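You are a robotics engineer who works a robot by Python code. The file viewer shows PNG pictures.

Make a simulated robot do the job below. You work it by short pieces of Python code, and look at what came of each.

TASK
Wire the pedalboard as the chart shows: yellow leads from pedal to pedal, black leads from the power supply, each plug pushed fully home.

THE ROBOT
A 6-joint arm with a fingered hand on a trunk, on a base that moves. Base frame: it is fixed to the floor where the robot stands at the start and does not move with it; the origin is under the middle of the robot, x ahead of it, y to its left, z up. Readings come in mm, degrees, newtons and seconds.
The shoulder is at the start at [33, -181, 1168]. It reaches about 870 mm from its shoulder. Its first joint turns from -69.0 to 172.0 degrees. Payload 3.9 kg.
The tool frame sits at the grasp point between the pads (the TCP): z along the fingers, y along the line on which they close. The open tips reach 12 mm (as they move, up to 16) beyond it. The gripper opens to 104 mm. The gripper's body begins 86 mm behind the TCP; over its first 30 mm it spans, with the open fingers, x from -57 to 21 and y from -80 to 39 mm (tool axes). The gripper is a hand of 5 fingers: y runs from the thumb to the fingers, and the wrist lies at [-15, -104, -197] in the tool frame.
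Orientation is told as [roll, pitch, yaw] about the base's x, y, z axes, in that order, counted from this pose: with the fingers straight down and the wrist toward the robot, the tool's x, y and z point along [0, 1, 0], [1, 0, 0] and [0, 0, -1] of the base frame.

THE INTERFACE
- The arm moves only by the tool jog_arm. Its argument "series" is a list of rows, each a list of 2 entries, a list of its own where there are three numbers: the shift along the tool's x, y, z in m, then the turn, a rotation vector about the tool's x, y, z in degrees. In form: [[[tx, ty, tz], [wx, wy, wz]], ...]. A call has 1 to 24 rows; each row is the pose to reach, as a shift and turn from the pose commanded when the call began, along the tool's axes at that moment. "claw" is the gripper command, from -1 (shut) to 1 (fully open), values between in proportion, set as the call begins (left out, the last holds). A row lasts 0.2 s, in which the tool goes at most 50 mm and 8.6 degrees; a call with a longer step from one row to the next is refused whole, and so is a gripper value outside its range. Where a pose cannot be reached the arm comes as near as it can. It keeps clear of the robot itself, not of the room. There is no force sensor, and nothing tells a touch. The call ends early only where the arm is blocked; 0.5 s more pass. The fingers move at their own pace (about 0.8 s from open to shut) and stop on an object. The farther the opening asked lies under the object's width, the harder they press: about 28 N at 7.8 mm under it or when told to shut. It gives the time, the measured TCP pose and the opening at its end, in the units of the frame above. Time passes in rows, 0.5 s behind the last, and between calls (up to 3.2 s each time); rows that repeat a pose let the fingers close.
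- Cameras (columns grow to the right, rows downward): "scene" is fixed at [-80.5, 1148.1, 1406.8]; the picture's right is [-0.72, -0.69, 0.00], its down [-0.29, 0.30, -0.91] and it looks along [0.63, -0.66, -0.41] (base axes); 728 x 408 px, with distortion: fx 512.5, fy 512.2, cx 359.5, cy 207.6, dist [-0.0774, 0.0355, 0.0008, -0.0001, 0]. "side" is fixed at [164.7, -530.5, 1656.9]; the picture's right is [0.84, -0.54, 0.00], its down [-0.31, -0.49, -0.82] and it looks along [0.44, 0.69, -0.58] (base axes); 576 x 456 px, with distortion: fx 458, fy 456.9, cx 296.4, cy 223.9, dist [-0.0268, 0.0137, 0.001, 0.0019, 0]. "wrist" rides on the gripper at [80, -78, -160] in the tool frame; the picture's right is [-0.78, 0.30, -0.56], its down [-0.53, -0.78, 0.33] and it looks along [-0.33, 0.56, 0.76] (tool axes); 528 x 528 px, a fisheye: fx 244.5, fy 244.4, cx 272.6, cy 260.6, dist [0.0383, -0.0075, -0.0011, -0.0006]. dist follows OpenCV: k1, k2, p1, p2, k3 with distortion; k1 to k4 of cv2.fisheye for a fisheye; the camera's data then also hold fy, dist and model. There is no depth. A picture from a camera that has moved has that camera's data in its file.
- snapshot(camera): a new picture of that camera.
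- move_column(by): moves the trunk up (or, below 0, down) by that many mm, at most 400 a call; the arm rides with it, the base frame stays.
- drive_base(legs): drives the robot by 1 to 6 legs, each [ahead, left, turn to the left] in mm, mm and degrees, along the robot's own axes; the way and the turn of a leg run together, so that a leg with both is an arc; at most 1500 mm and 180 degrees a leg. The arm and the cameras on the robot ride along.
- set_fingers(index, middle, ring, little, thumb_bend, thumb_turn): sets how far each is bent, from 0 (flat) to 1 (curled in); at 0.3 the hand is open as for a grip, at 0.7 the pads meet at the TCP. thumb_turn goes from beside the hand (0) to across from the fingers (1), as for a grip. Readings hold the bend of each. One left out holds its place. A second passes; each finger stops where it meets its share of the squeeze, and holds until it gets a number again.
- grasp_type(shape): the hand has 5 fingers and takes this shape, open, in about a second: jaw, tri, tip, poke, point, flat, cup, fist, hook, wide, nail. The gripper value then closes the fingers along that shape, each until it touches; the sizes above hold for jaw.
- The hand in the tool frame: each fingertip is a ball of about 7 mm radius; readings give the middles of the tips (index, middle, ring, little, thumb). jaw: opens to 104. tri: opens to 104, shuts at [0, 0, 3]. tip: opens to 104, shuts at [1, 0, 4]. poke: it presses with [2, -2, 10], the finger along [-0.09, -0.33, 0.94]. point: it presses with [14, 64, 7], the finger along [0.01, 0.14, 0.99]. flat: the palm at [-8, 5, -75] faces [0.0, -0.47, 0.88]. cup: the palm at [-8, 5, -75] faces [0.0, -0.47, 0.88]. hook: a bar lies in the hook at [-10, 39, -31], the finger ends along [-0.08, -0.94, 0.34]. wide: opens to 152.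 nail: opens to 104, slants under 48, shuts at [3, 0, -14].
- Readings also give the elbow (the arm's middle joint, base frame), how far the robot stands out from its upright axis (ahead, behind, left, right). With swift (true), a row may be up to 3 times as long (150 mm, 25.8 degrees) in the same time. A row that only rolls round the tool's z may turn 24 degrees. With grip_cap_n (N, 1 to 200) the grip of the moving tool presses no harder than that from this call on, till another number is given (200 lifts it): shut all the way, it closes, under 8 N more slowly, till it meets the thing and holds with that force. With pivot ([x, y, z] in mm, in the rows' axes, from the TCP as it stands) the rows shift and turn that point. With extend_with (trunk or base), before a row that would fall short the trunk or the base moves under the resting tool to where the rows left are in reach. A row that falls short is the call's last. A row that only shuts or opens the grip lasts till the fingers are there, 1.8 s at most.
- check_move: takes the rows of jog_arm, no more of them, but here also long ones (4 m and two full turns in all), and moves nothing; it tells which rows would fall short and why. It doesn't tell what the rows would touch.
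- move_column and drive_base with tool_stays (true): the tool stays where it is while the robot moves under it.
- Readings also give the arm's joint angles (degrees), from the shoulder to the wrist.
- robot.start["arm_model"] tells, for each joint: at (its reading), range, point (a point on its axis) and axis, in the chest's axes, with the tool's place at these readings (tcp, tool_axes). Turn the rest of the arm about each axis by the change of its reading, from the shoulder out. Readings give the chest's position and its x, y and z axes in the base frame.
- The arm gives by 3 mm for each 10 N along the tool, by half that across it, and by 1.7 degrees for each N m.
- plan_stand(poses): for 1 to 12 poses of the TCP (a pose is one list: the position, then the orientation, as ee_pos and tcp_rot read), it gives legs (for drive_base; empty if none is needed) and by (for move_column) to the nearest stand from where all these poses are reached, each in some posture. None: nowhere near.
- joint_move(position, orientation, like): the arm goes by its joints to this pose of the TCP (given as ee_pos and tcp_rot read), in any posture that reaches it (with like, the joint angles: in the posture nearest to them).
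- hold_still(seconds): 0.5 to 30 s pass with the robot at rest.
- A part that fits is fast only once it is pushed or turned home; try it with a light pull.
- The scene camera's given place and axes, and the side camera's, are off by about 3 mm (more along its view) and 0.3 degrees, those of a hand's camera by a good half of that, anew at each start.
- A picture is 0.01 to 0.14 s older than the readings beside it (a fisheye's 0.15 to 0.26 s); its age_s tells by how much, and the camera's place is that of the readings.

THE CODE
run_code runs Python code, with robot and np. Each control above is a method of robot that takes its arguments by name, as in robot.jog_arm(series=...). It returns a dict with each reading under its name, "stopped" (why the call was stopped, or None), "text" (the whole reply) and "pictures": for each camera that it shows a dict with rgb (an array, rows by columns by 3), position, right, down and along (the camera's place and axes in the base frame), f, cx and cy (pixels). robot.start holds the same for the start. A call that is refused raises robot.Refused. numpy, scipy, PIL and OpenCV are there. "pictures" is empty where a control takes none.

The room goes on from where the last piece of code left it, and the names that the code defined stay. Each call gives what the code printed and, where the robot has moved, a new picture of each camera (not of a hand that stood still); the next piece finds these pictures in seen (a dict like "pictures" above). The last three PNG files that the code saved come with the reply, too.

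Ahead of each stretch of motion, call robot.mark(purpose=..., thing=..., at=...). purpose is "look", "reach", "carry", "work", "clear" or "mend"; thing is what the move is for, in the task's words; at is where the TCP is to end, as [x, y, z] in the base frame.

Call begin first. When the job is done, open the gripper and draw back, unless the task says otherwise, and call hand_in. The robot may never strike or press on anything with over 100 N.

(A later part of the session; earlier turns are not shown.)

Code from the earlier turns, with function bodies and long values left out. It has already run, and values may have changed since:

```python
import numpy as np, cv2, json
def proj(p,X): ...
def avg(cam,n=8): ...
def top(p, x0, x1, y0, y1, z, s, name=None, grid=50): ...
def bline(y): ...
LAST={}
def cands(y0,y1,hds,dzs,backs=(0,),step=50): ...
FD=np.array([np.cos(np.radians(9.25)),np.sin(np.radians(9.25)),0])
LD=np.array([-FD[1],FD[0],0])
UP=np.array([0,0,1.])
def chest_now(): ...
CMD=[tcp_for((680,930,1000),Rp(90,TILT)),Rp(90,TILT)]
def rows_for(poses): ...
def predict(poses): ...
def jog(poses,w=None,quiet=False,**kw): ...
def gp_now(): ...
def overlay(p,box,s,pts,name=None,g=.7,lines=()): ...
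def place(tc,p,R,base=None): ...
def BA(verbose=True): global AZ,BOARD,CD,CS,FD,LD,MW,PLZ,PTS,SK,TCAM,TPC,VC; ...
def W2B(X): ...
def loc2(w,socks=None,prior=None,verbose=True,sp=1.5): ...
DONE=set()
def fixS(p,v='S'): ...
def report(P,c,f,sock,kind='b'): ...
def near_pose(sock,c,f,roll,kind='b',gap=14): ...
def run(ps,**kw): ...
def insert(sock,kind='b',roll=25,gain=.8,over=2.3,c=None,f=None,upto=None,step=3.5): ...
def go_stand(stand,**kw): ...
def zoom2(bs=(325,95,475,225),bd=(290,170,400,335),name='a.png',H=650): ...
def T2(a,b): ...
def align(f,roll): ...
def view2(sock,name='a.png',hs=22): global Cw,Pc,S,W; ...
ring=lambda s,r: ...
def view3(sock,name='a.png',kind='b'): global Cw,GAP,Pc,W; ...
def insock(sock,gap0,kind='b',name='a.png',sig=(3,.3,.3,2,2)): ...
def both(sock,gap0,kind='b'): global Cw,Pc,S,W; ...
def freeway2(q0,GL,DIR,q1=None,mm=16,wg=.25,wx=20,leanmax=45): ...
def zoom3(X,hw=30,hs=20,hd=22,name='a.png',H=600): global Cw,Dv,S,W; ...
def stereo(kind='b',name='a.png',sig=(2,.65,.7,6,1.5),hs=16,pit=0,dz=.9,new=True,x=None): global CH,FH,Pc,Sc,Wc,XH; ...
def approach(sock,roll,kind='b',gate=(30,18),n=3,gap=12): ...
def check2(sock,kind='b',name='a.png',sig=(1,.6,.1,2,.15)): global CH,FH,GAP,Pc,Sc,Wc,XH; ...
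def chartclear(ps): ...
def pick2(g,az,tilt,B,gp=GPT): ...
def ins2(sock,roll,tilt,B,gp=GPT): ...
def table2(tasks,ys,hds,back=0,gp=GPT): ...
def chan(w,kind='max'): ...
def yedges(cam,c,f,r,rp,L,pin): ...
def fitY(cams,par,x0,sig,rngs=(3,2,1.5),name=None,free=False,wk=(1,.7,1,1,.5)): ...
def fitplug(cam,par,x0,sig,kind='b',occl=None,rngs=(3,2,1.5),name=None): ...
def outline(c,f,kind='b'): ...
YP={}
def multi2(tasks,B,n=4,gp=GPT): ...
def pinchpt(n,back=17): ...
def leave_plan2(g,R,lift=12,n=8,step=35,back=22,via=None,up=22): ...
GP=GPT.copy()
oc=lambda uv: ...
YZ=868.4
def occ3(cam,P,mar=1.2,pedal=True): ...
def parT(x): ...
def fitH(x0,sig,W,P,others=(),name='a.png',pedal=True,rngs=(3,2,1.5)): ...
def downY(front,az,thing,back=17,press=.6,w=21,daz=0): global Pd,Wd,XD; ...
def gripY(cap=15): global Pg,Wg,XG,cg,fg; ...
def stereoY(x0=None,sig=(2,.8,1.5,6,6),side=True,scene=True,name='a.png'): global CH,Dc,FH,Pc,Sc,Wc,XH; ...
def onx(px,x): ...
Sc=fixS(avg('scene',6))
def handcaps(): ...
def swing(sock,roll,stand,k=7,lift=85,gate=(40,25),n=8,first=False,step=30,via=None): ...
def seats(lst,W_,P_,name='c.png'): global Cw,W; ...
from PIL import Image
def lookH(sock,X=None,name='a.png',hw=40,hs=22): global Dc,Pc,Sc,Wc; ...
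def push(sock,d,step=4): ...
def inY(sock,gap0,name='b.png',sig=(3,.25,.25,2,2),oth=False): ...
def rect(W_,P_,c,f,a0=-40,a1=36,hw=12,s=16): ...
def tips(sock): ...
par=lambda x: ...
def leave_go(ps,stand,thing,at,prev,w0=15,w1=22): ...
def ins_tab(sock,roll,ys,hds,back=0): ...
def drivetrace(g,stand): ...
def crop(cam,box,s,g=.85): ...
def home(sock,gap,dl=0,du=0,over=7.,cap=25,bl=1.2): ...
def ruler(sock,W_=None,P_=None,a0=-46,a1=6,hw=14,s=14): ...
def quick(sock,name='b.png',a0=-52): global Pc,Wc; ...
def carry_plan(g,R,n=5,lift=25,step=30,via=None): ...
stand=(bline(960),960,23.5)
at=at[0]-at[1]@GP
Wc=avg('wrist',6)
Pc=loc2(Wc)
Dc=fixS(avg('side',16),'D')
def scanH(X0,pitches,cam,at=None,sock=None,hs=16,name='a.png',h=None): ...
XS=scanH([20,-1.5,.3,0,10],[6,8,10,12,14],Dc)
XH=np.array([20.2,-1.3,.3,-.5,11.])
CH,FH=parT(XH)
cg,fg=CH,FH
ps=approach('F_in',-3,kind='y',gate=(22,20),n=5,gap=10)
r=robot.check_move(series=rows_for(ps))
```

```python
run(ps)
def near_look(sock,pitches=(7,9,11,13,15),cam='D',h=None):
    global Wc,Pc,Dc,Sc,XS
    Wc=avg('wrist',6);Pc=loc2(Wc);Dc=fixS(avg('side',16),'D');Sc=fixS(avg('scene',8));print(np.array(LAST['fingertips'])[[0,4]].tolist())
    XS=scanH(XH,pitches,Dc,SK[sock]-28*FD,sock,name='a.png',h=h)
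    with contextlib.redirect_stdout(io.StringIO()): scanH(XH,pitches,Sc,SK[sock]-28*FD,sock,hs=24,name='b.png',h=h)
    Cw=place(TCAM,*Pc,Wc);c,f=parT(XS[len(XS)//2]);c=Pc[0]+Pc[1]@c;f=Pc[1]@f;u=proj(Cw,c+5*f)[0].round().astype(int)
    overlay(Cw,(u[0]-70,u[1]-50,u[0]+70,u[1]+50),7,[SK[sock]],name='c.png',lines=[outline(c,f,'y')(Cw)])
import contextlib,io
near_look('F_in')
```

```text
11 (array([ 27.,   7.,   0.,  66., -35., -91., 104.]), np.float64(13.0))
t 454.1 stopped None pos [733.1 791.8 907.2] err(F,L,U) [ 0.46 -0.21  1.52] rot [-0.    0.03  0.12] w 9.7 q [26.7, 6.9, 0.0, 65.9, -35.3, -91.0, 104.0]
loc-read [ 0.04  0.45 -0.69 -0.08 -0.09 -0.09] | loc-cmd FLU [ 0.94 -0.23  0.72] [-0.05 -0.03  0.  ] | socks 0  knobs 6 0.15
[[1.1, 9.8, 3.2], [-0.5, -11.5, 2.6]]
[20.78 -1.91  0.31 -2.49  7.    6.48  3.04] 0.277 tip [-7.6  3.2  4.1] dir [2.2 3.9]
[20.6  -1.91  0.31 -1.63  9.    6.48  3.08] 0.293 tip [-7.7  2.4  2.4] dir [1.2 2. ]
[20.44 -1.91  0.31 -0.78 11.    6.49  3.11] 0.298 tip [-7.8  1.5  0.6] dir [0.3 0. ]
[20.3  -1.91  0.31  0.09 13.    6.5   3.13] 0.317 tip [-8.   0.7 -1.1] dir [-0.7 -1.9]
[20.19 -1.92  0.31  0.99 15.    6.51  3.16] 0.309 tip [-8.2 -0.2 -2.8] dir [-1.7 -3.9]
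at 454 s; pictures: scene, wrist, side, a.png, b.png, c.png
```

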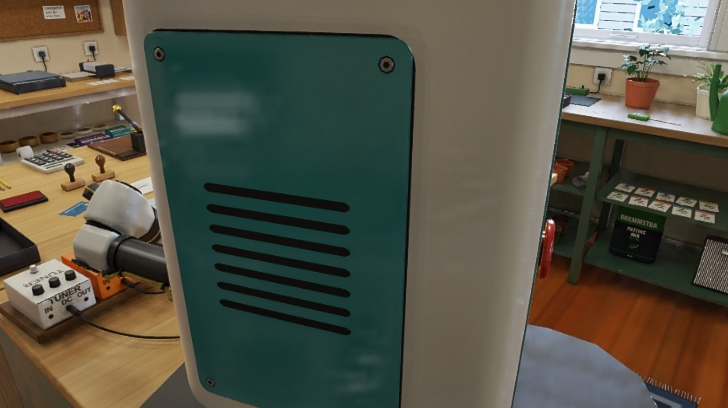

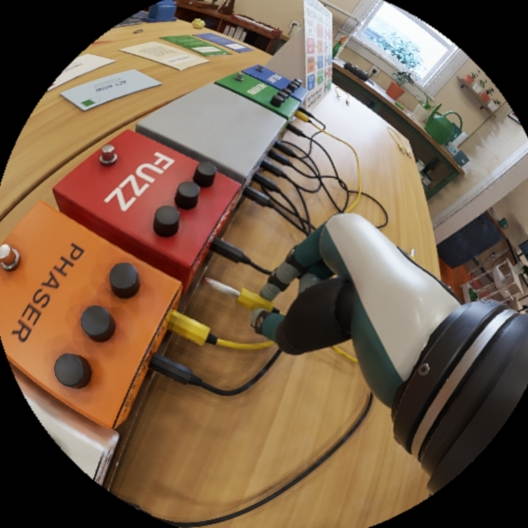

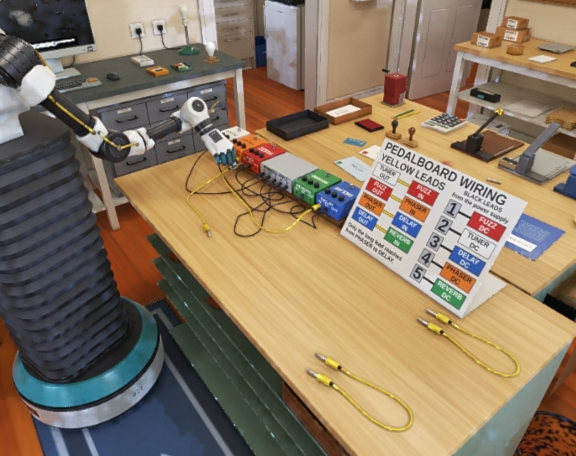

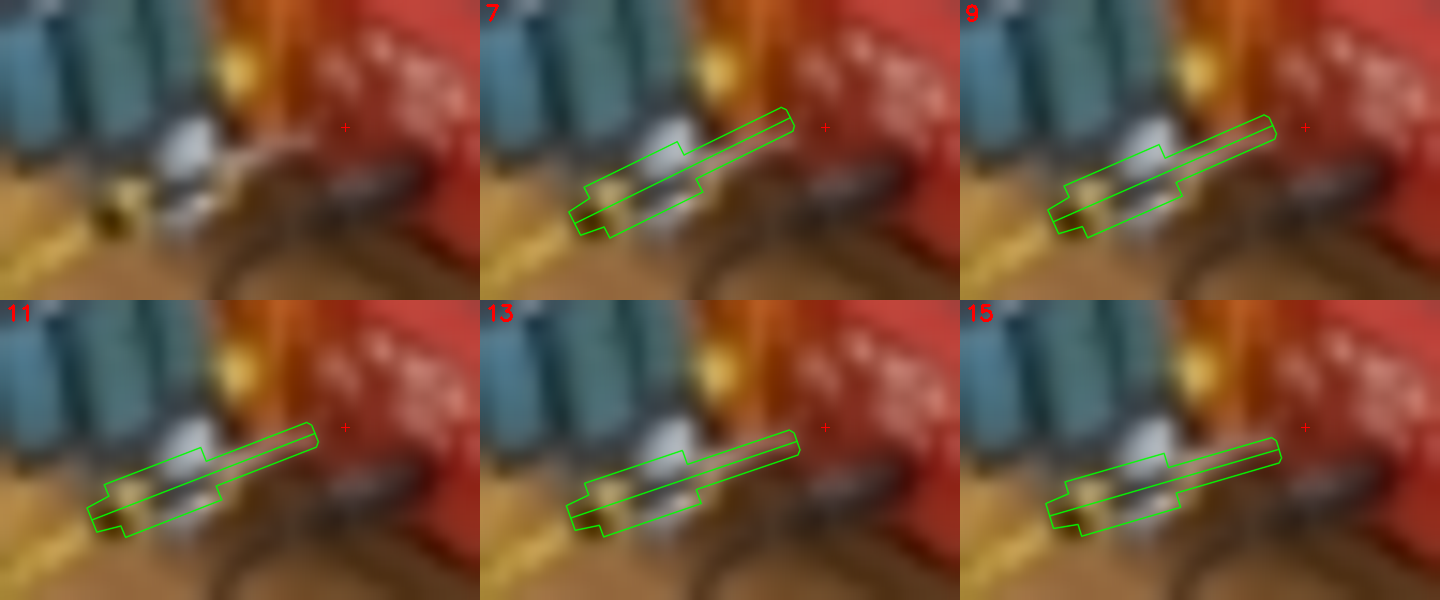

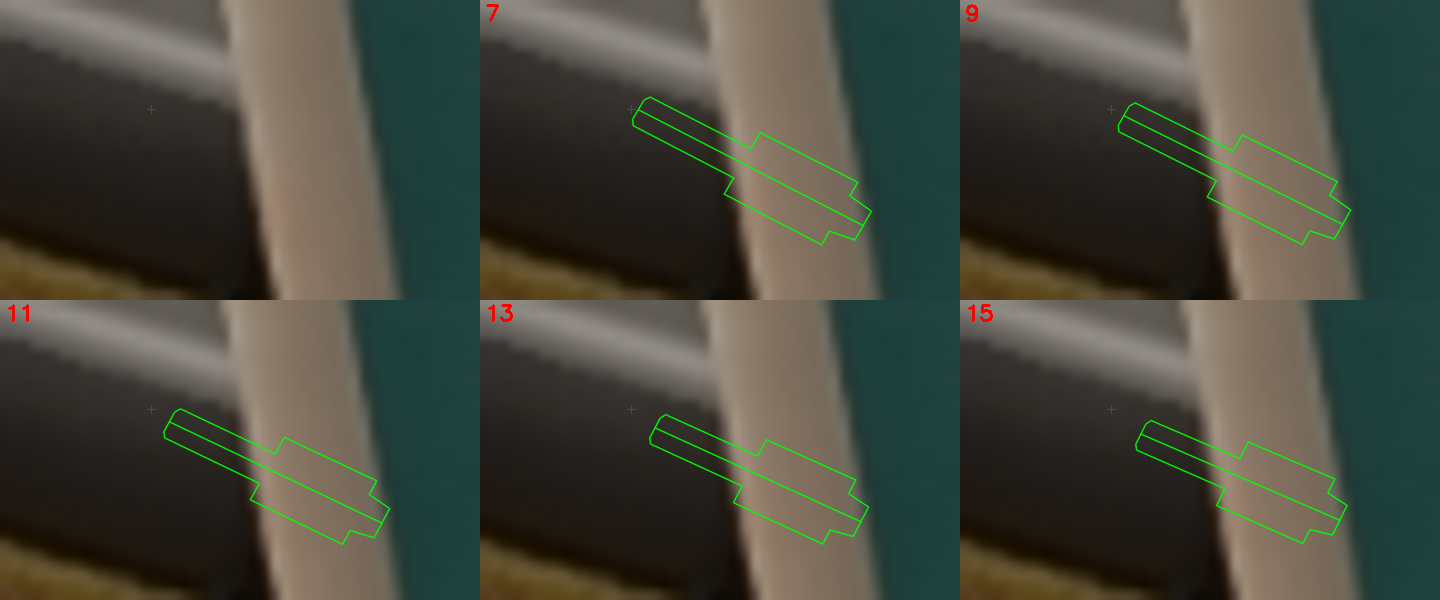

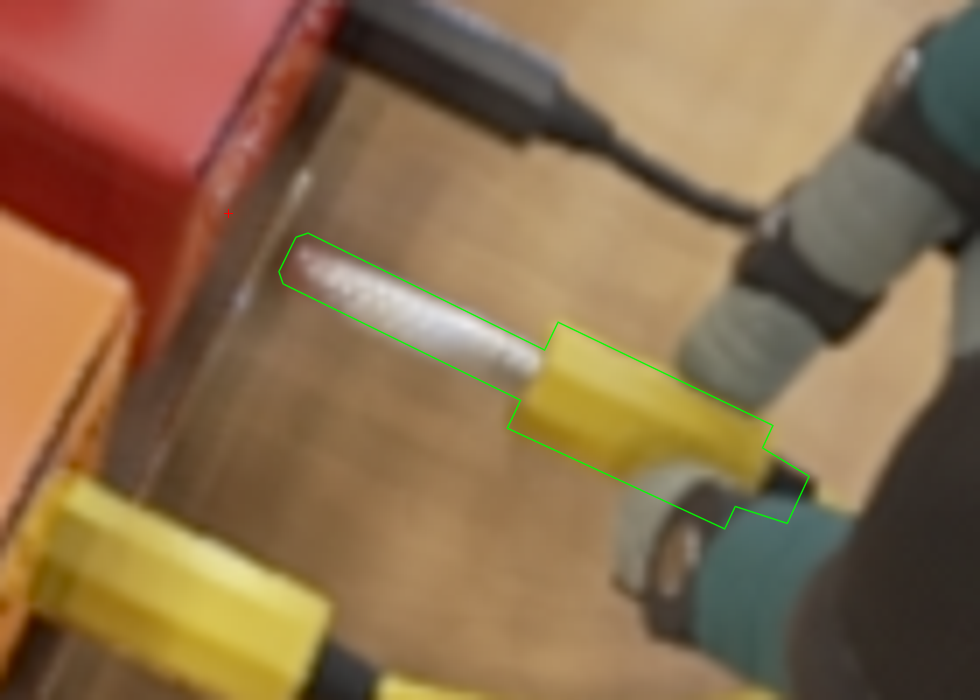

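```python
XH=XS[2]*.75+XS[3]*.25;CH,FH=parT(XH);report(Pc,CH,FH,'F_in','y')
r=insert('F_in',kind='y',roll=-3,gain=.9,upto=20,step=4)
def midlook(sock):
    lookH(sock,hw=40,hs=20);g=-W2B(Pc[0]+Pc[1]@CH)[0];x,c,f=inY(sock,g,sig=(3,.25,.25,2.5,2.5));tips(sock);print('chest',chest_now()[0]);return x
x=midlook('F_in')
```

```text
tip-socket FLU [-7.87  1.32  0.2 ] front [-38.07   1.3    0.46] dir L,U deg [ 0.04 -0.48]
5 (array([ 30.,   7.,   0.,  60., -35., -89., 105.]), np.float64(25.0))
t 455.6 stopped None pos [749.5 793.1 906.3] err(F,L,U) [-1.19 -0.41  0.75] rot [-0.04 -0.05 -0.02] w 9.7 q [29.7, 7.2, 0.0, 61.1, -35.3, -88.9, 105.0]
loc-read [ 0.37 -0.73  0.54 -0.01 -0.39 -0.03] | loc-cmd FLU [-0.21 -0.92  1.27] [-0.03 -0.41 -0.01] | socks 0  knobs 6 0.17
tip-socket FLU [ 9.08 -0.57  1.36] front [-21.12  -0.57   1.19] dir L,U deg [-0.01  0.32]
gap,dl,du,aL,aU [21.42 -0.58  0.06  0.76  0.48] 0.16 | pinch d 20.1 axis-pinch (L,U) [ 1.32 -1.77]
i [1.1 9.8 3.2] [-41.72 -12.2    2.8 ]
t [ -0.5 -11.5   2.6] [-43.19   9.1    1.93]
chest [  80.5  952.1 1347.2]
at 456 s; pictures: scene, wrist, side, a.png, b.png
```

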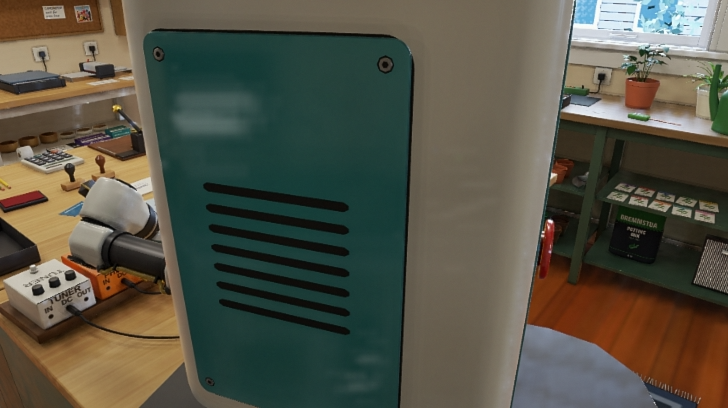

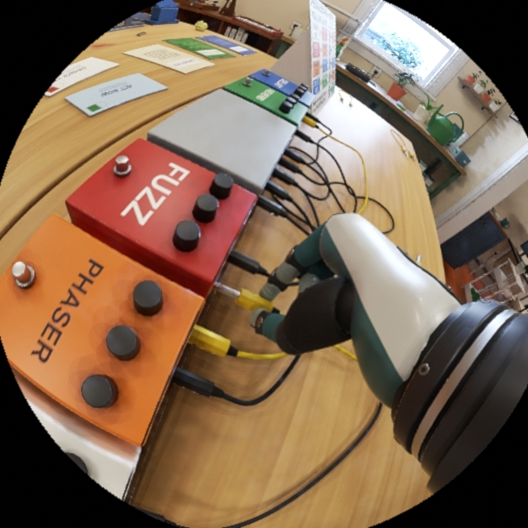

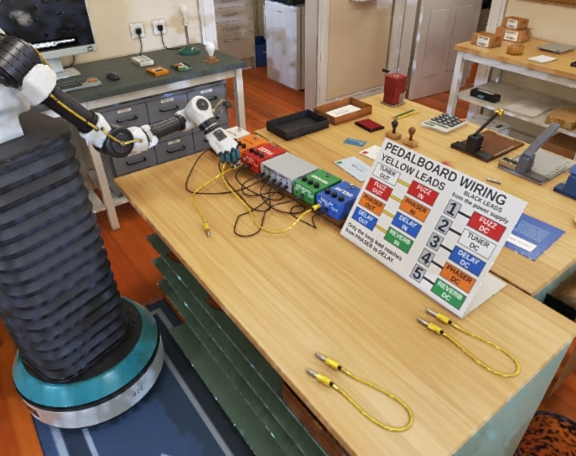

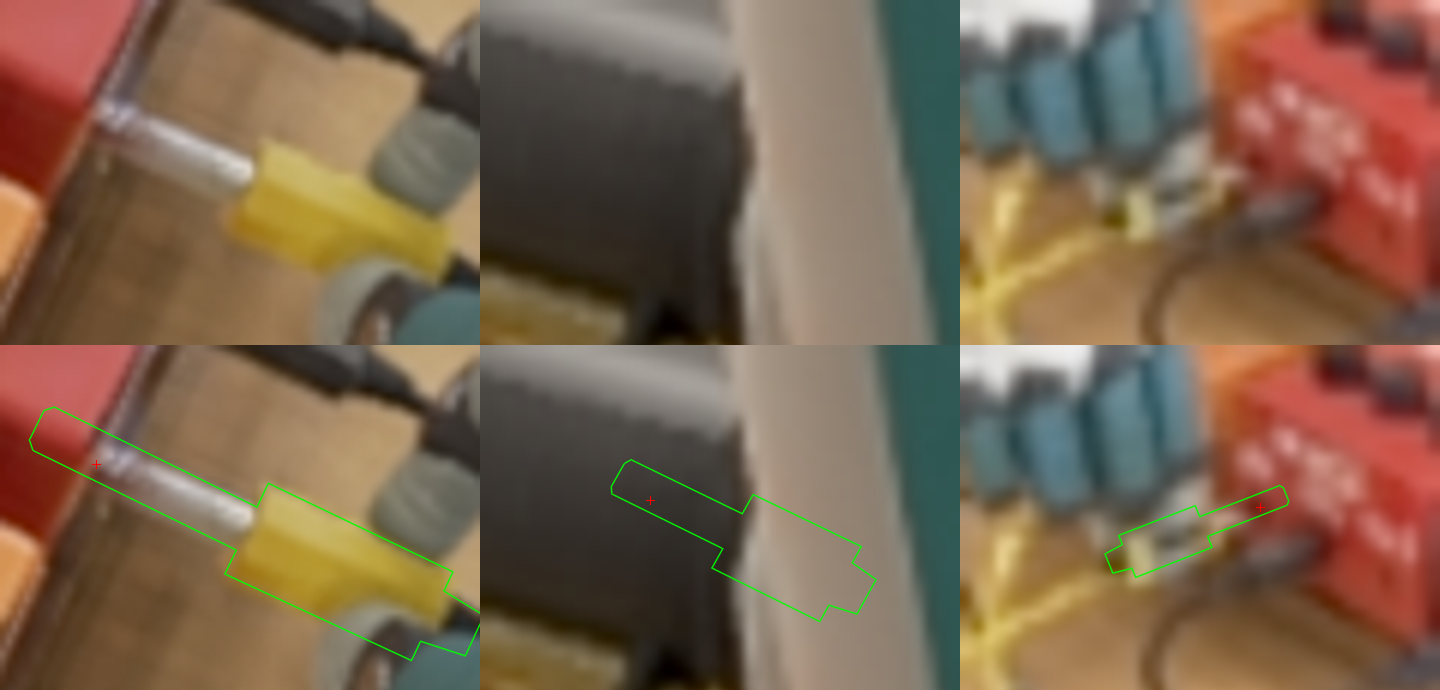

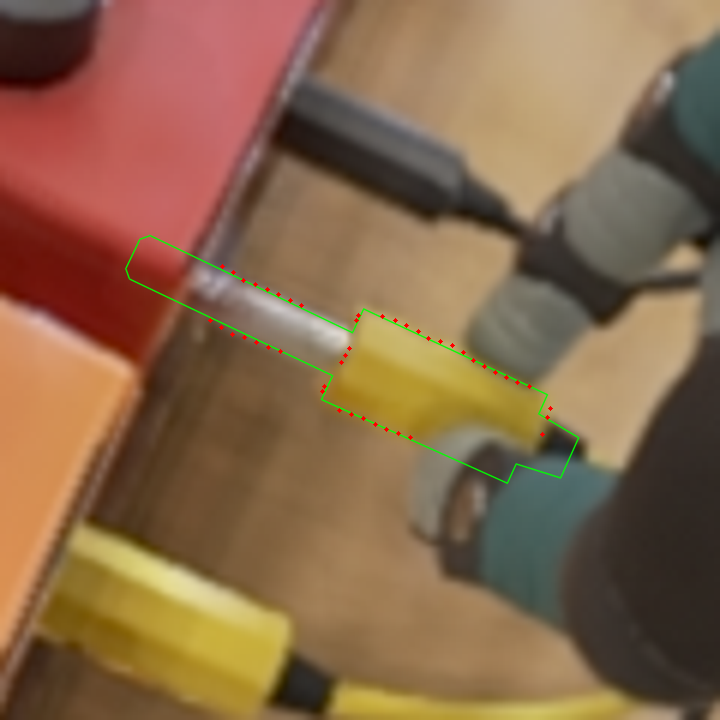

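```python
def home(sock,gap,dl=0,du=0,over=6.5,cap=28,bl=.5,bu=1.2):
    p0=CMD[0].copy();R=CMD[1];o=dl*LD+du*UP;d1=gap-7;n=max(1,int(np.ceil(d1/4.5)))
    ps=[(p0+o*min(1,s*1.8)+FD*d1*s,R) for s in np.linspace(0,1,n+1)[1:]]
    ps+=[(p0+o+FD*(d1+(7+over)*s)+(bl*LD+bu*UP)*s,R) for s in (.33,.67,1)];pr=predict(ps+[(ps[-1][0]+6*FD,R)]);assert pr[1]>3,pr
    robot.mark(purpose='work',thing='push plug home in '+sock,at=[float(v) for v in ps[-1][0]]);r=jog(ps,w=0,grip_cap_n=cap);quick(sock)
home('F_in',21.3,dl=.6,du=-.6)
```

```text
t 457.4 stopped None pos [777.2 798.8 915.2] err(F,L,U) [-0.73 -0.34  9.05] rot [-0.39 -0.41 -0.  ] w 6.1 q [36.0, 7.3, 0.0, 51.6, -35.9, -85.8, 106.5]
loc-read [-2.4  -0.22  0.02  0.15 -0.05 -0.12] | loc-cmd FLU [-3.53 -0.98  9.24] [-0.12 -0.44 -0.14] | socks 0  knobs 7 0.19
i [2.6 1.7 0.6] [-16.22  -2.93  13.8 ]
t [-3.4 -5.1 -0.3] [-22.19   3.91  13.08]
chest [  77.4  953.1 1347.3]
at 457 s; pictures: scene, wrist, side, b.png
```

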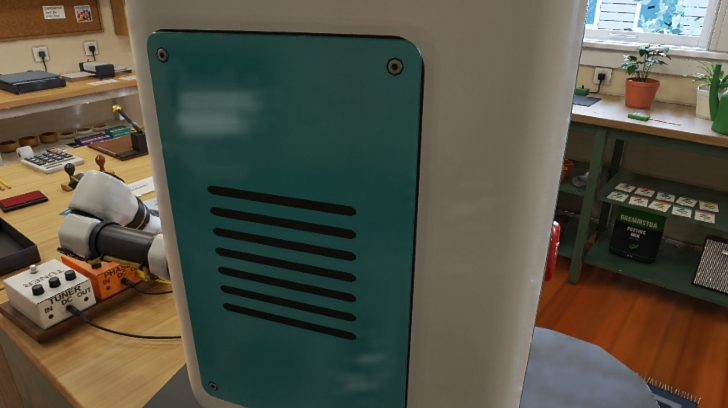

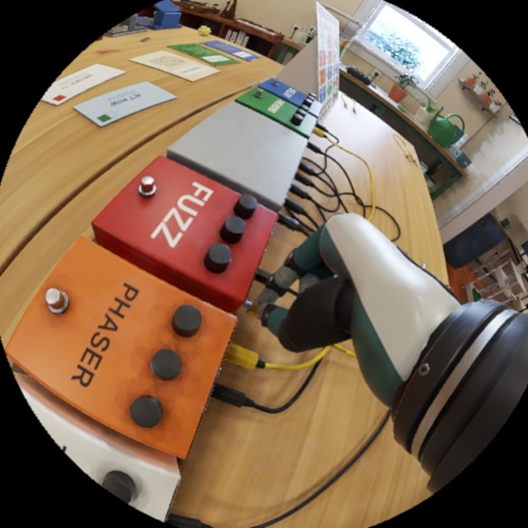

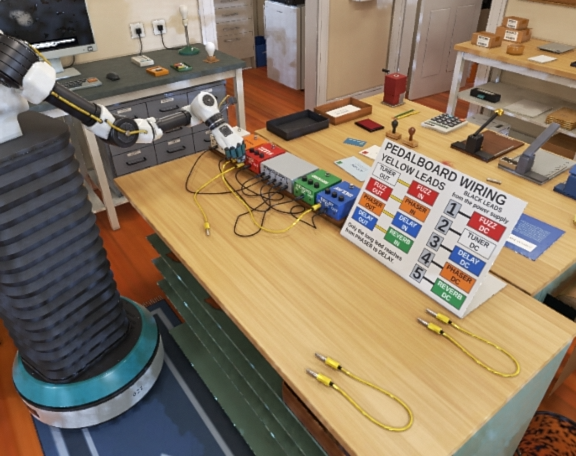

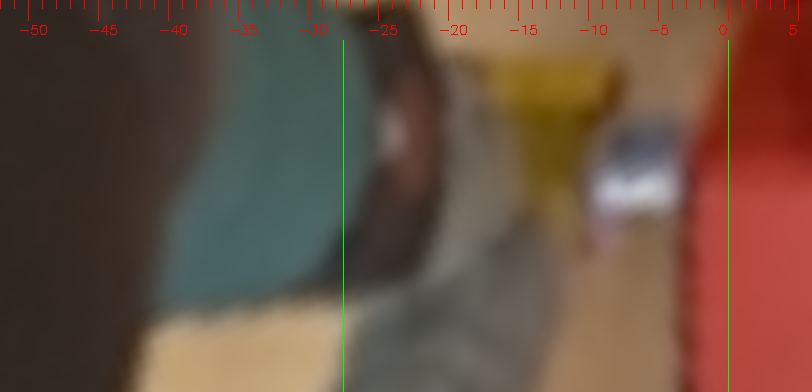

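```python
R=CMD[1];g0=gp_now()
# where the pinch is when the arm is unloaded, by the last look
gc=W2B(g0)-W2B(SK['F_in']);print('commanded pinch',gc)
tgt=lambda F,L,U:SK['F_in']+F*FD+L*LD+U*UP
off=np.array([-.2,-.7,.9])   # loc-cmd when unloaded
def at_(F,L,U): return (tgt(*(np.array([F,L,U])-off))-R@GP,R)
robot.mark(purpose='mend',thing='plug in F_in, take it by the rear',at=[float(v) for v in at_(-43,0,0)[0]])
r=jog([at_(-17,-.5,9),at_(-19,-.5,15)],quiet=True)
r=jog([at_(-23,0,16),at_(-31,0,16),at_(-39,0,13),at_(-43,0,7),at_(-43.5,0,.3)],w=19)
quick('F_in')
```

```text
commanded pinch [-13.57  -0.43   0.8 ]
t 459.9 stopped None pos [747.3 794.6 905.9] err(F,L,U) [-1.18 -0.8   1.15] rot [-0.06  0.05  0.18] w 18.4 q [29.3, 7.0, 0.0, 61.7, -35.5, -89.2, 105.0]
loc-read [ 0.56  0.26 -0.44 -0.04 -0.2  -0.1 ] | loc-cmd FLU [-0.41 -0.97  1.84] [-0.03 -0.13  0.02] | socks 0  knobs 6 0.17
i [ 0.  15.8  4.2] [-44.78 -16.06   1.67]
t [  0.2 -18.1   2.9] [-44.53  17.86   1.21]
chest [  80.1  952.5 1347.3]
at 460 s; pictures: scene, wrist, side, b.png
```

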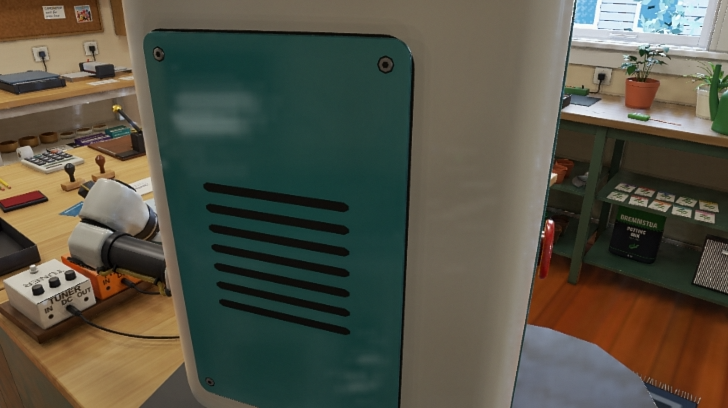

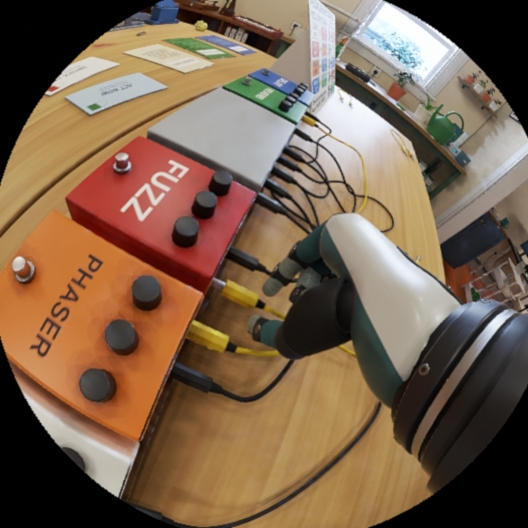

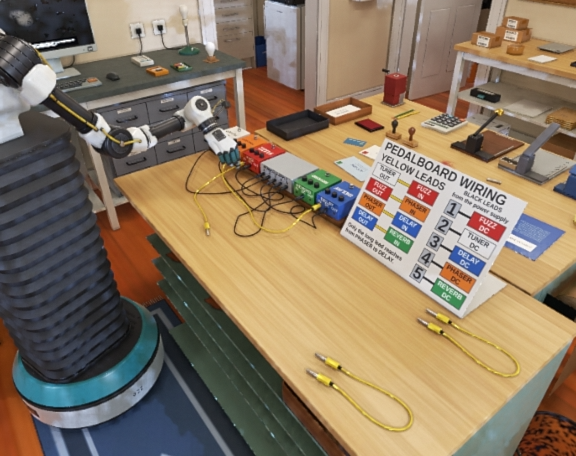

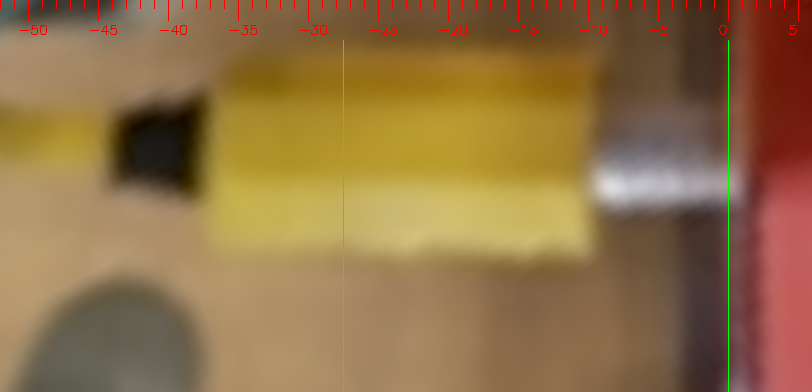

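```python
x,c,f=inY('F_in',9.7,sig=(3,.3,.3,3,3));print('relief',W2B(c-31*f)-W2B(SK['F_in']))
Dc=fixS(avg('side',12),'D');u=proj(Dc,c)[0].round().astype(int);box=(u[0]-18,u[1]-12,u[0]+14,u[1]+12)
Image.fromarray(np.hstack([overlay(Dc,box,20,[SK['F_in']],g=.9),overlay(Dc,box,20,[SK['F_in']],g=.9,lines=[outline(c,f,'y')(Dc)])])).save('a.png')
```

```text
gap,dl,du,aL,aU [10.01 -0.18  0.07 -0.7   0.79] 0.11 | pinch d 33.7 axis-pinch (L,U) [ 0.62 -1.77]
relief [-41.     0.32  -0.49]
at 460 s; pictures: b.png, a.png
```

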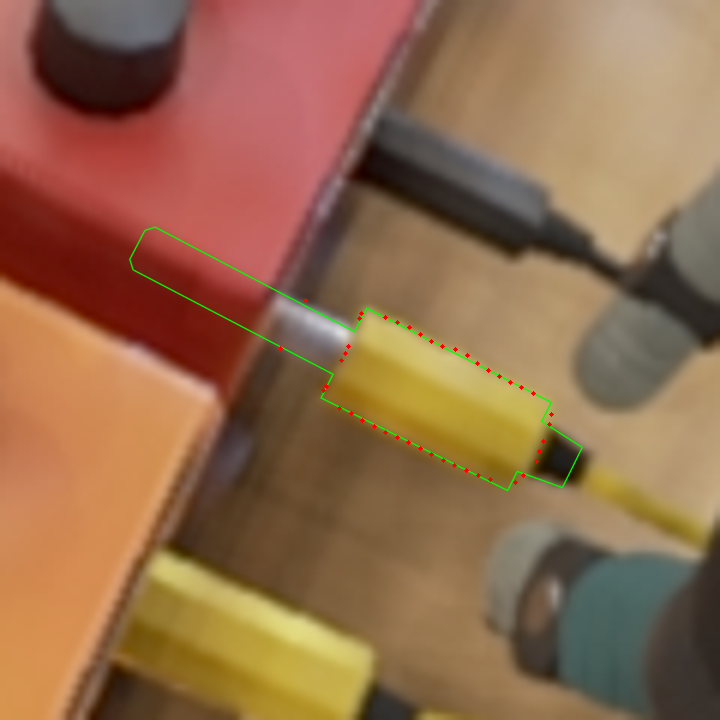

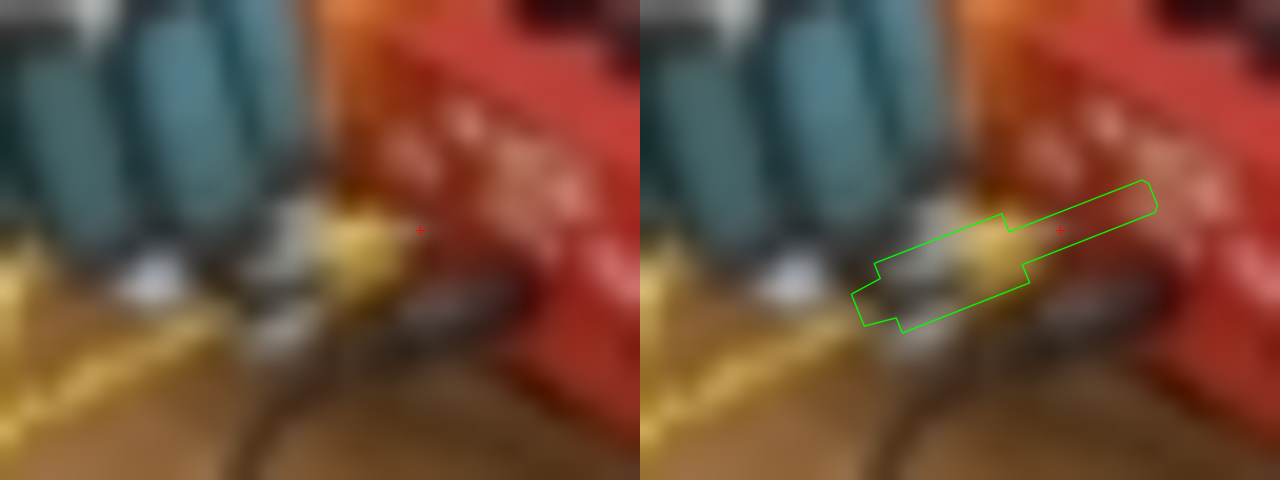

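```python
def rearpush(sock,d,dist,bu=1.8,cap=20):
    R=CMD[1];p0=CMD[0]+d[0]*FD+d[1]*LD+d[2]*UP
    ps=[(p0+FD*dist*s+UP*bu*s,R) for s in (.25,.5,.75,1)];pr=predict(ps+[(ps[-1][0]+6*FD,R)]);assert pr[1]>3,pr
    robot.mark(purpose='work',thing='push plug home in '+sock,at=[float(v) for v in ps[-1][0]])
    jog([(p0,R)]*4+ps,w=0,grip_cap_n=cap);quick(sock)
rearpush('F_in',(1.3,-.6,-2.4),17.5)
```

```text
t 462.0 stopped None pos [759.2 795.7 904.5] err(F,L,U) [-8.06 -1.03  0.35] rot [-0.1   0.35 -0.34] w 0.0 q [32.8, 7.1, 0.0, 55.3, -35.4, -87.3, 106.1]
loc-read [-0.98 -0.   -0.74  0.04 -0.21 -0.01] | loc-cmd FLU [-8.65 -1.51  0.25] [-0.06  0.24 -0.37] | socks 0  knobs 6 0.2
i [0.6 6.4 4.6] [-33.54  -7.84  -1.29]
t [-3.  -7.7  3.4] [-37.08   6.32  -1.55]
chest [  77.3  953.1 1347.8]
at 462 s; pictures: scene, wrist, side, b.png
```

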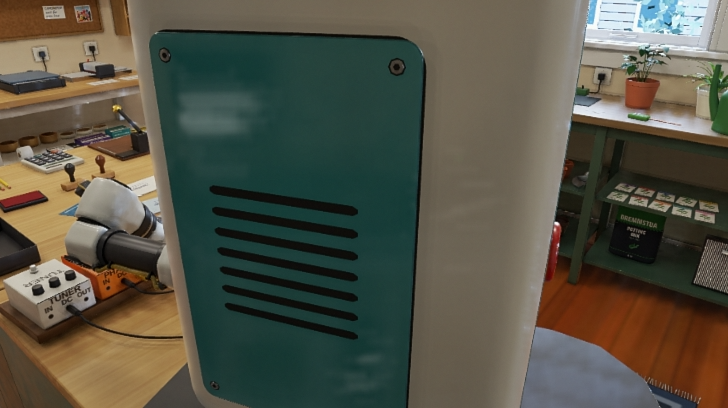

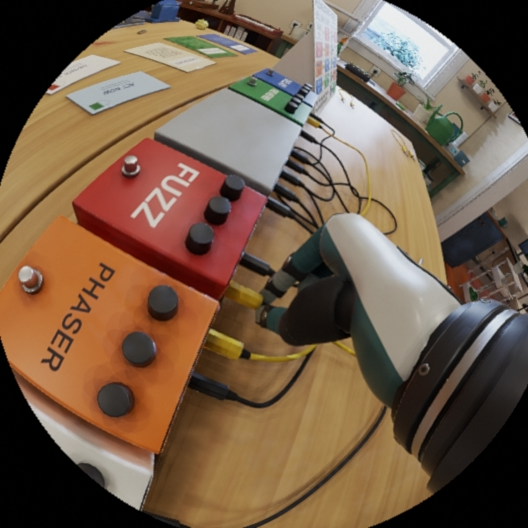

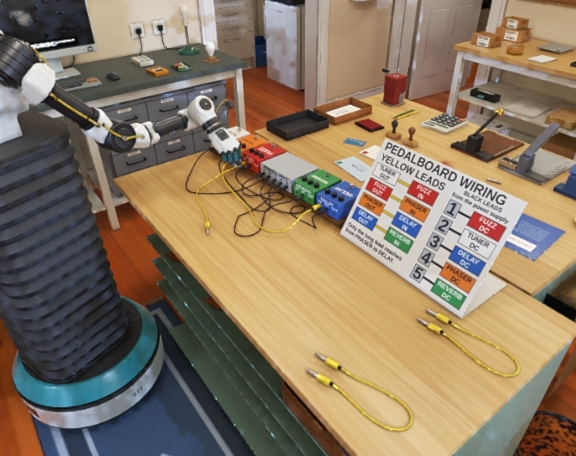

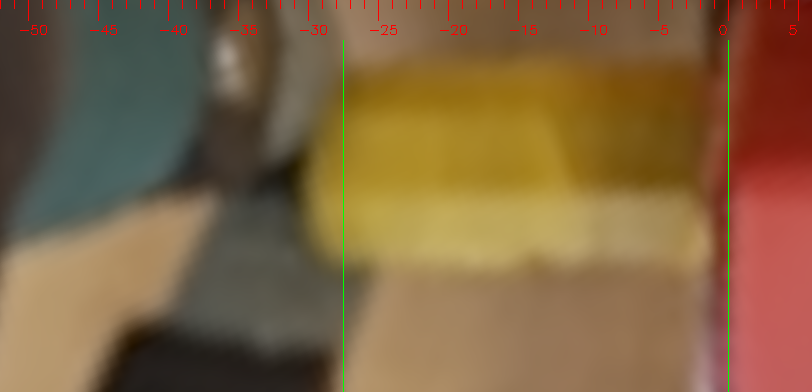

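```python
p0=CMD[0].copy();R=CMD[1]
r=jog([(p0+1.8*LD,R)]);quick('F_in')
```

```text
t 462.6 stopped None pos [760.3 796.4 904.6] err(F,L,U) [-6.86 -2.31  0.45] rot [-0.32  0.41 -0.35] w 0.0 q [33.0, 7.0, 0.0, 54.9, -35.7, -87.1, 106.4]
loc-read [ 0.12 -0.05 -0.58  0.14 -0.25 -0.06] | loc-cmd FLU [-6.68 -2.97  0.14] [-0.09  0.12 -0.4 ] | socks 0  knobs 6 0.19
i [0.6 6.4 4.6] [-31.57  -7.51  -1.39]
t [-3.  -7.7  3.4] [-35.1    6.66  -1.67]
chest [  77.6  952.6 1347.8]
at 463 s; pictures: scene, wrist, side, b.png
```

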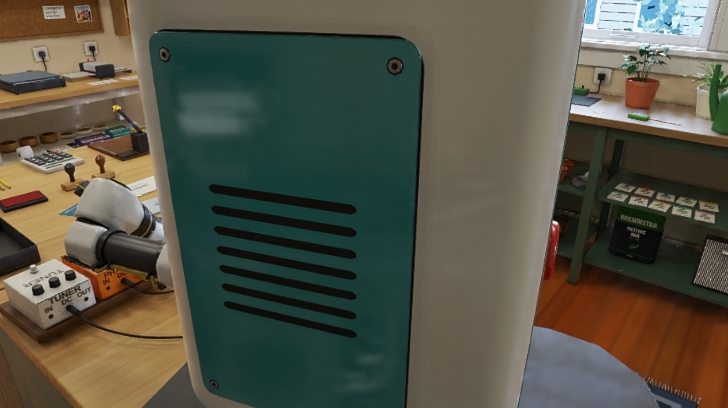

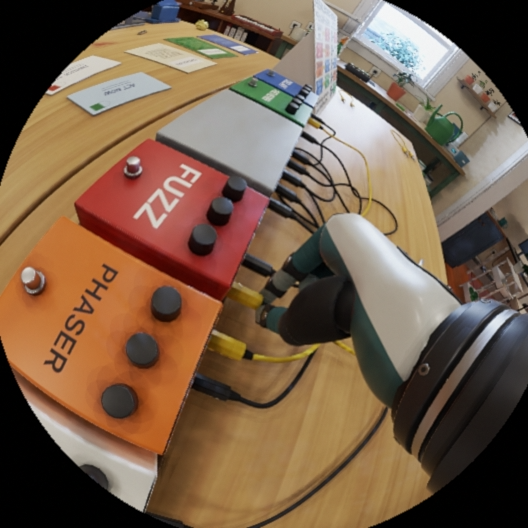

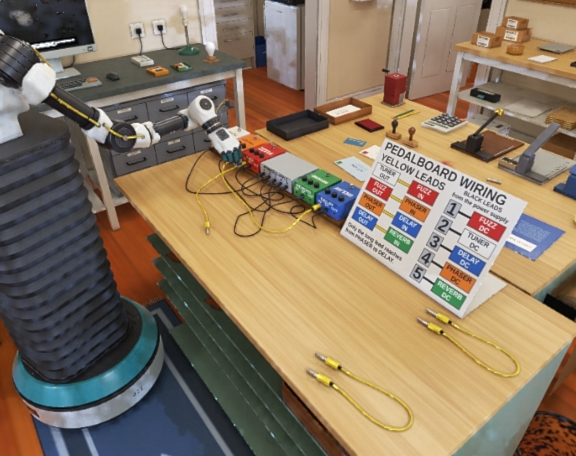

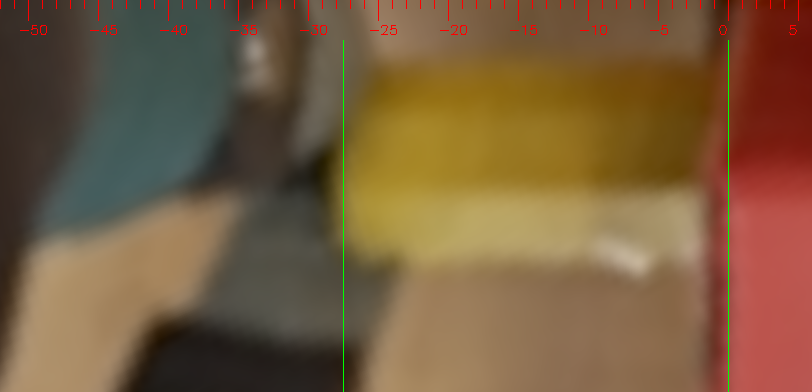

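```python
p0=CMD[0].copy();R=CMD[1]
r=jog([(p0-1.0*LD+1.2*FD+.8*UP,R)]);quick('F_in');a=ruler('F_in',a0=-52)
def pulltest(sock,d,dl,du):
    p0=CMD[0].copy();R=CMD[1];robot.mark(purpose='work',thing='light pull on plug in '+sock,at=[float(v) for v in p0-d*FD])
    jog([(p0+(-d*FD+dl*LD+du*UP)*s,R) for s in (.5,1)]);quick(sock)
pulltest('F_in',10.5,-1.0,-1.8);Image.fromarray(np.vstack([a,ruler('F_in',a0=-52)])).save('b.png')
```

```text
t 463.1 stopped None pos [760.8 796.3 904.9] err(F,L,U) [-7.59 -1.49 -0.05] rot [-0.33  0.51 -0.35] w 0.0 q [33.2, 7.0, 0.0, 54.8, -35.6, -87.1, 106.3]
loc-read [-0.08  0.1  -0.84  0.13 -0.26 -0.05] | loc-cmd FLU [-7.66 -1.95 -0.6 ] [-0.1   0.18 -0.38] | socks 0  knobs 6 0.19
i [0.6 6.4 4.6] [-31.35  -7.49  -1.34]
t [-3.  -7.7  3.4] [-34.89   6.68  -1.61]
chest [  77.4  952.7 1347.8]
t 463.7 stopped None pos [757.6 795.7 905.1] err(F,L,U) [-0.34 -0.57  1.95] rot [-0.14 -0.06  0.08] w 0.0 q [31.6, 7.0, 0.0, 57.5, -35.6, -87.5, 106.0]
loc-read [ 1.23 -0.36 -0.26  0.09 -0.24 -0.17] | loc-cmd FLU [ 1.82 -0.99  1.3 ] [ 0.01 -0.35 -0.13] | socks 0  knobs 6 0.2
i [1.8 6.6 5.2] [-31.01  -7.76  -1.56]
t [-1.7 -7.2  2.6] [-34.8    6.17  -0.45]
chest [  80.5  952.9 1347.4]
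at 464 s; pictures: scene, wrist, side, b.png
```

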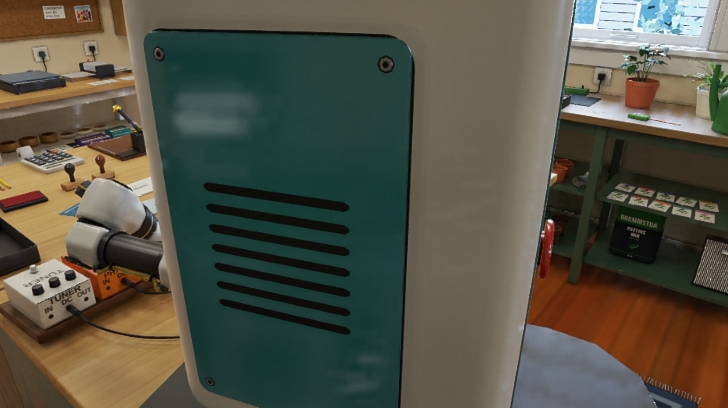

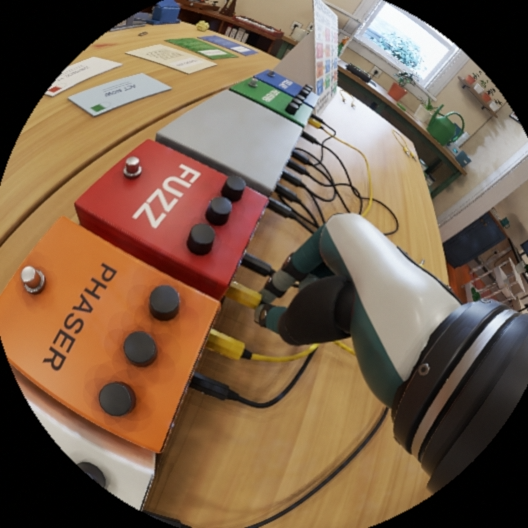

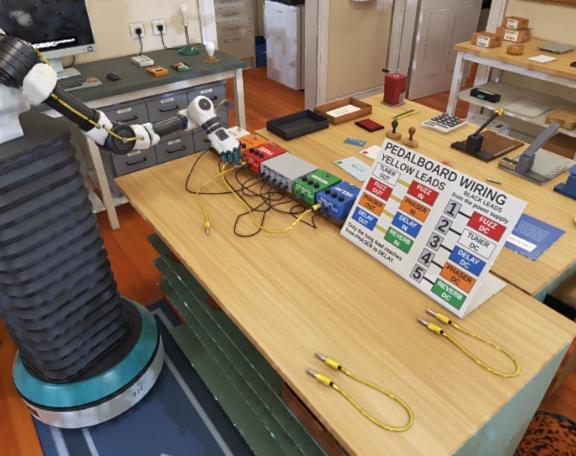

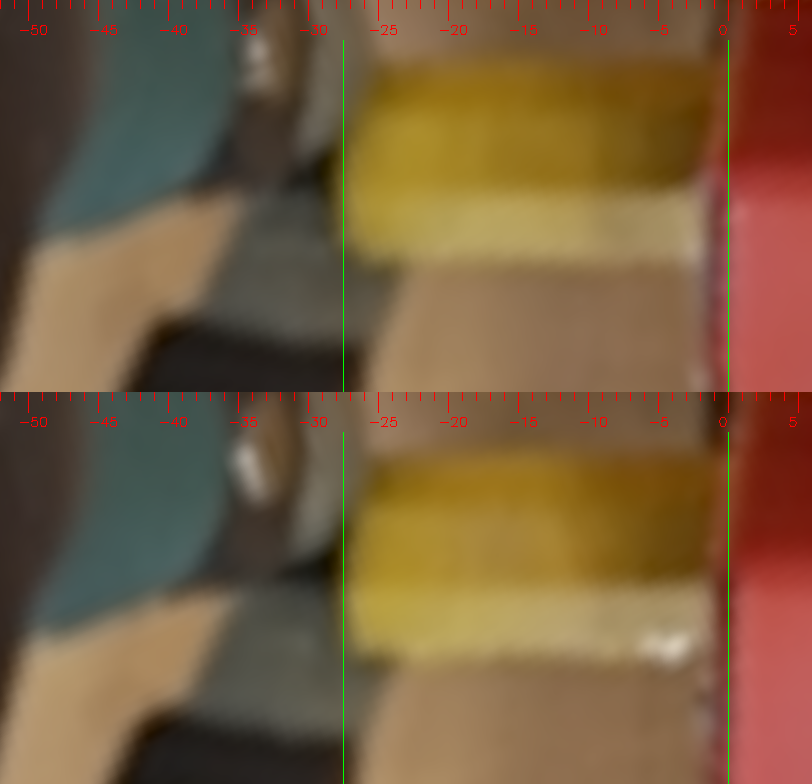

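```python
DONE.add('F_in')
Dc=fixS(avg('side',16),'D');a=top(Dc,400,850,400,1000,YZ,1.5,grid=50);b=top(Dc,455,568,480,610,YZ,6,grid=10);h=min(len(a),len(b));Image.fromarray(np.hstack([a[:h],b[:h]])).save('a.png')
```

```text
at 464 s; pictures: a.png
```

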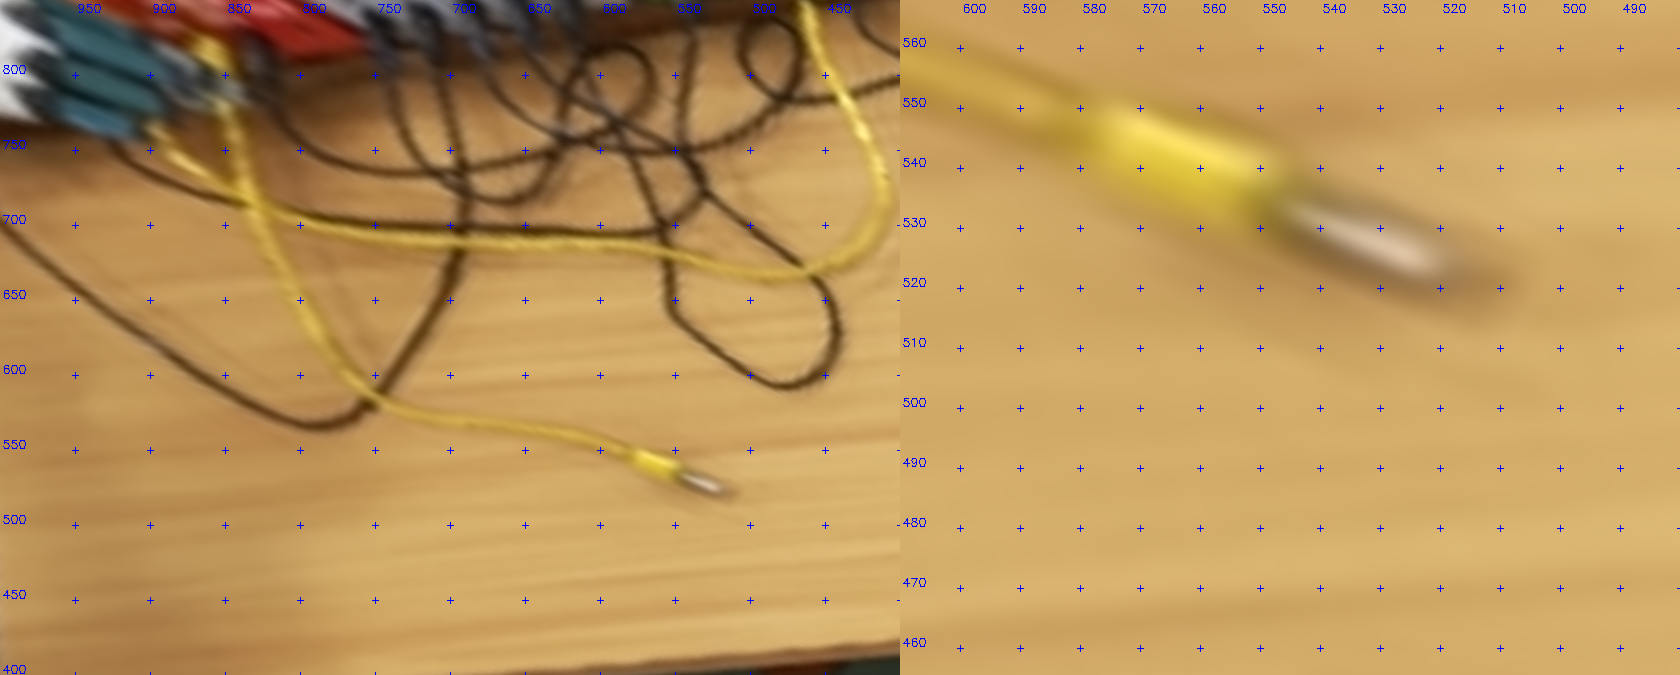

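```python
YP['2b']=(535,548,251);gL=pinchpt('2b',18.5);az=251
hds=[15,20,25,30,35,40,45,50,55,60]
table2([(gL,az,10)],np.arange(600,1051,50),hds)
table2([('T_out',5,12),('T_out',5,16)],np.arange(800,1101,50),[20,25,30,35,40,45])
```

```text
[(array([541.02, 565.49, 868.4 ]), 251, 10)]
      15 20 25 30 35 40 45 50 55 60
 600   .  .  .  .  .  .  .  8 17  .
 650   .  .  .  .  .  .  6 16  .  .
 700   .  .  .  .  .  2 15  .  .  .
 750   .  .  .  .  . 10  .  .  .  .
 800   .  .  .  .  4  9  .  .  .  .
 850   .  .  .  .  9  .  .  .  .  .
 900   .  .  .  1 10  .  .  .  .  .
 950   .  .  .  3  6  .  .  .  .  .
1000   .  .  .  4  8  .  .  .  .  .
1050   .  .  .  3 11  4  .  .  .  .
[('T_out', 5, 12), ('T_out', 5, 16)]
      20 25 30 35 40 45 |  20 25 30 35 40 45
 800   .  .  .  9 10  7 |   .  .  4  8 13 10
 850   .  4  8 12  9  5 |   .  3  8 12 12  8
 900   4  8 13 11  7  4 |   3  7 12 14 10  7
 950   8 13 13 10  6  3 |   8 13 16 13  9  6
1000  14 16 13  9  6  3 |  13 19 16 12  8  6
1050  19 16 12  9  6  5 |  20 19 15 12  9  7
1100  19 16 13 10  9 11 |  22 19 15 13 12 13
at 464 s; pictures: none, as the robot has not moved
```

```python
multi2([(gL,az,10),(gL,az-4,10),(gL,az+4,10),('T_out',5,12)],cands(820,1060,np.arange(30,42,1.),(170,),backs=(0,15,30),step=20),n=8)
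```

```text
[ 78. 860.  39. 170.] [13. 12. 12. 12.] [[-15, 62, 0, 85, 87, -101, -125], [-16, 63, 0, 84, 90, -99, -123], [-15, 61, 0, 86, 84, -103, -127], [46, 2, 0, 36, -31, -89, 125]]
[ 74. 900.  38. 170.] [12. 12. 12. 12.] [[-15, 62, 0, 79, 86, -102, -132], [-15, 63, 0, 78, 89, -100, -129], [-15, 62, 0, 80, 84, -103, -134], [42, 5, 0, 44, -30, -90, 121]]
[ 97. 820.  39. 170.] [14. 13. 12. 12.] [[-16, 60, 0, 93, 87, -101, -118], [-17, 61, 0, 92, 90, -98, -115], [-15, 58, 0, 93, 84, -103, -120], [49, -2, 0, 32, -34, -89, 129]]
[108. 860.  36. 170.] [12. 11. 11. 12.] [[-17, 61, 0, 91, 86, -101, -122], [-18, 62, 0, 91, 89, -99, -120], [-16, 59, 0, 92, 83, -104, -124], [42, -3, 0, 44, -35, -92, 124]]
[ 80. 840.  40. 170.] [12. 11. 13. 12.] [[-16, 62, 0, 87, 88, -100, -122], [-17, 63, 0, 87, 91, -98, -120], [-16, 61, 0, 88, 85, -102, -124], [48, 1, 0, 32, -32, -88, 128]]
[ 95. 840.  38. 170.] [13. 13. 11. 12.] [[-16, 60, 0, 90, 86, -102, -120], [-16, 61, 0, 90, 89, -99, -118], [-15, 59, 0, 91, 83, -104, -123], [46, -1, 0, 36, -34, -90, 127]]
[ 88. 920.  36. 170.] [11. 11. 11. 11.] [[-15, 63, 0, 80, 86, -102, -133], [-16, 63, 0, 78, 88, -101, -131], [-15, 62, 0, 81, 83, -103, -135], [38, 4, 0, 51, -30, -92, 119]]
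[112. 820.  38. 170.] [12. 11. 12. 12.] [[-18, 60, 0, 96, 87, -100, -116], [-19, 61, 0, 95, 90, -97, -114], [-17, 58, 0, 97, 84, -103, -118], [46, -4, 0, 37, -35, -91, 128]]
at 464 s; pictures: none, as the robot has not moved
```

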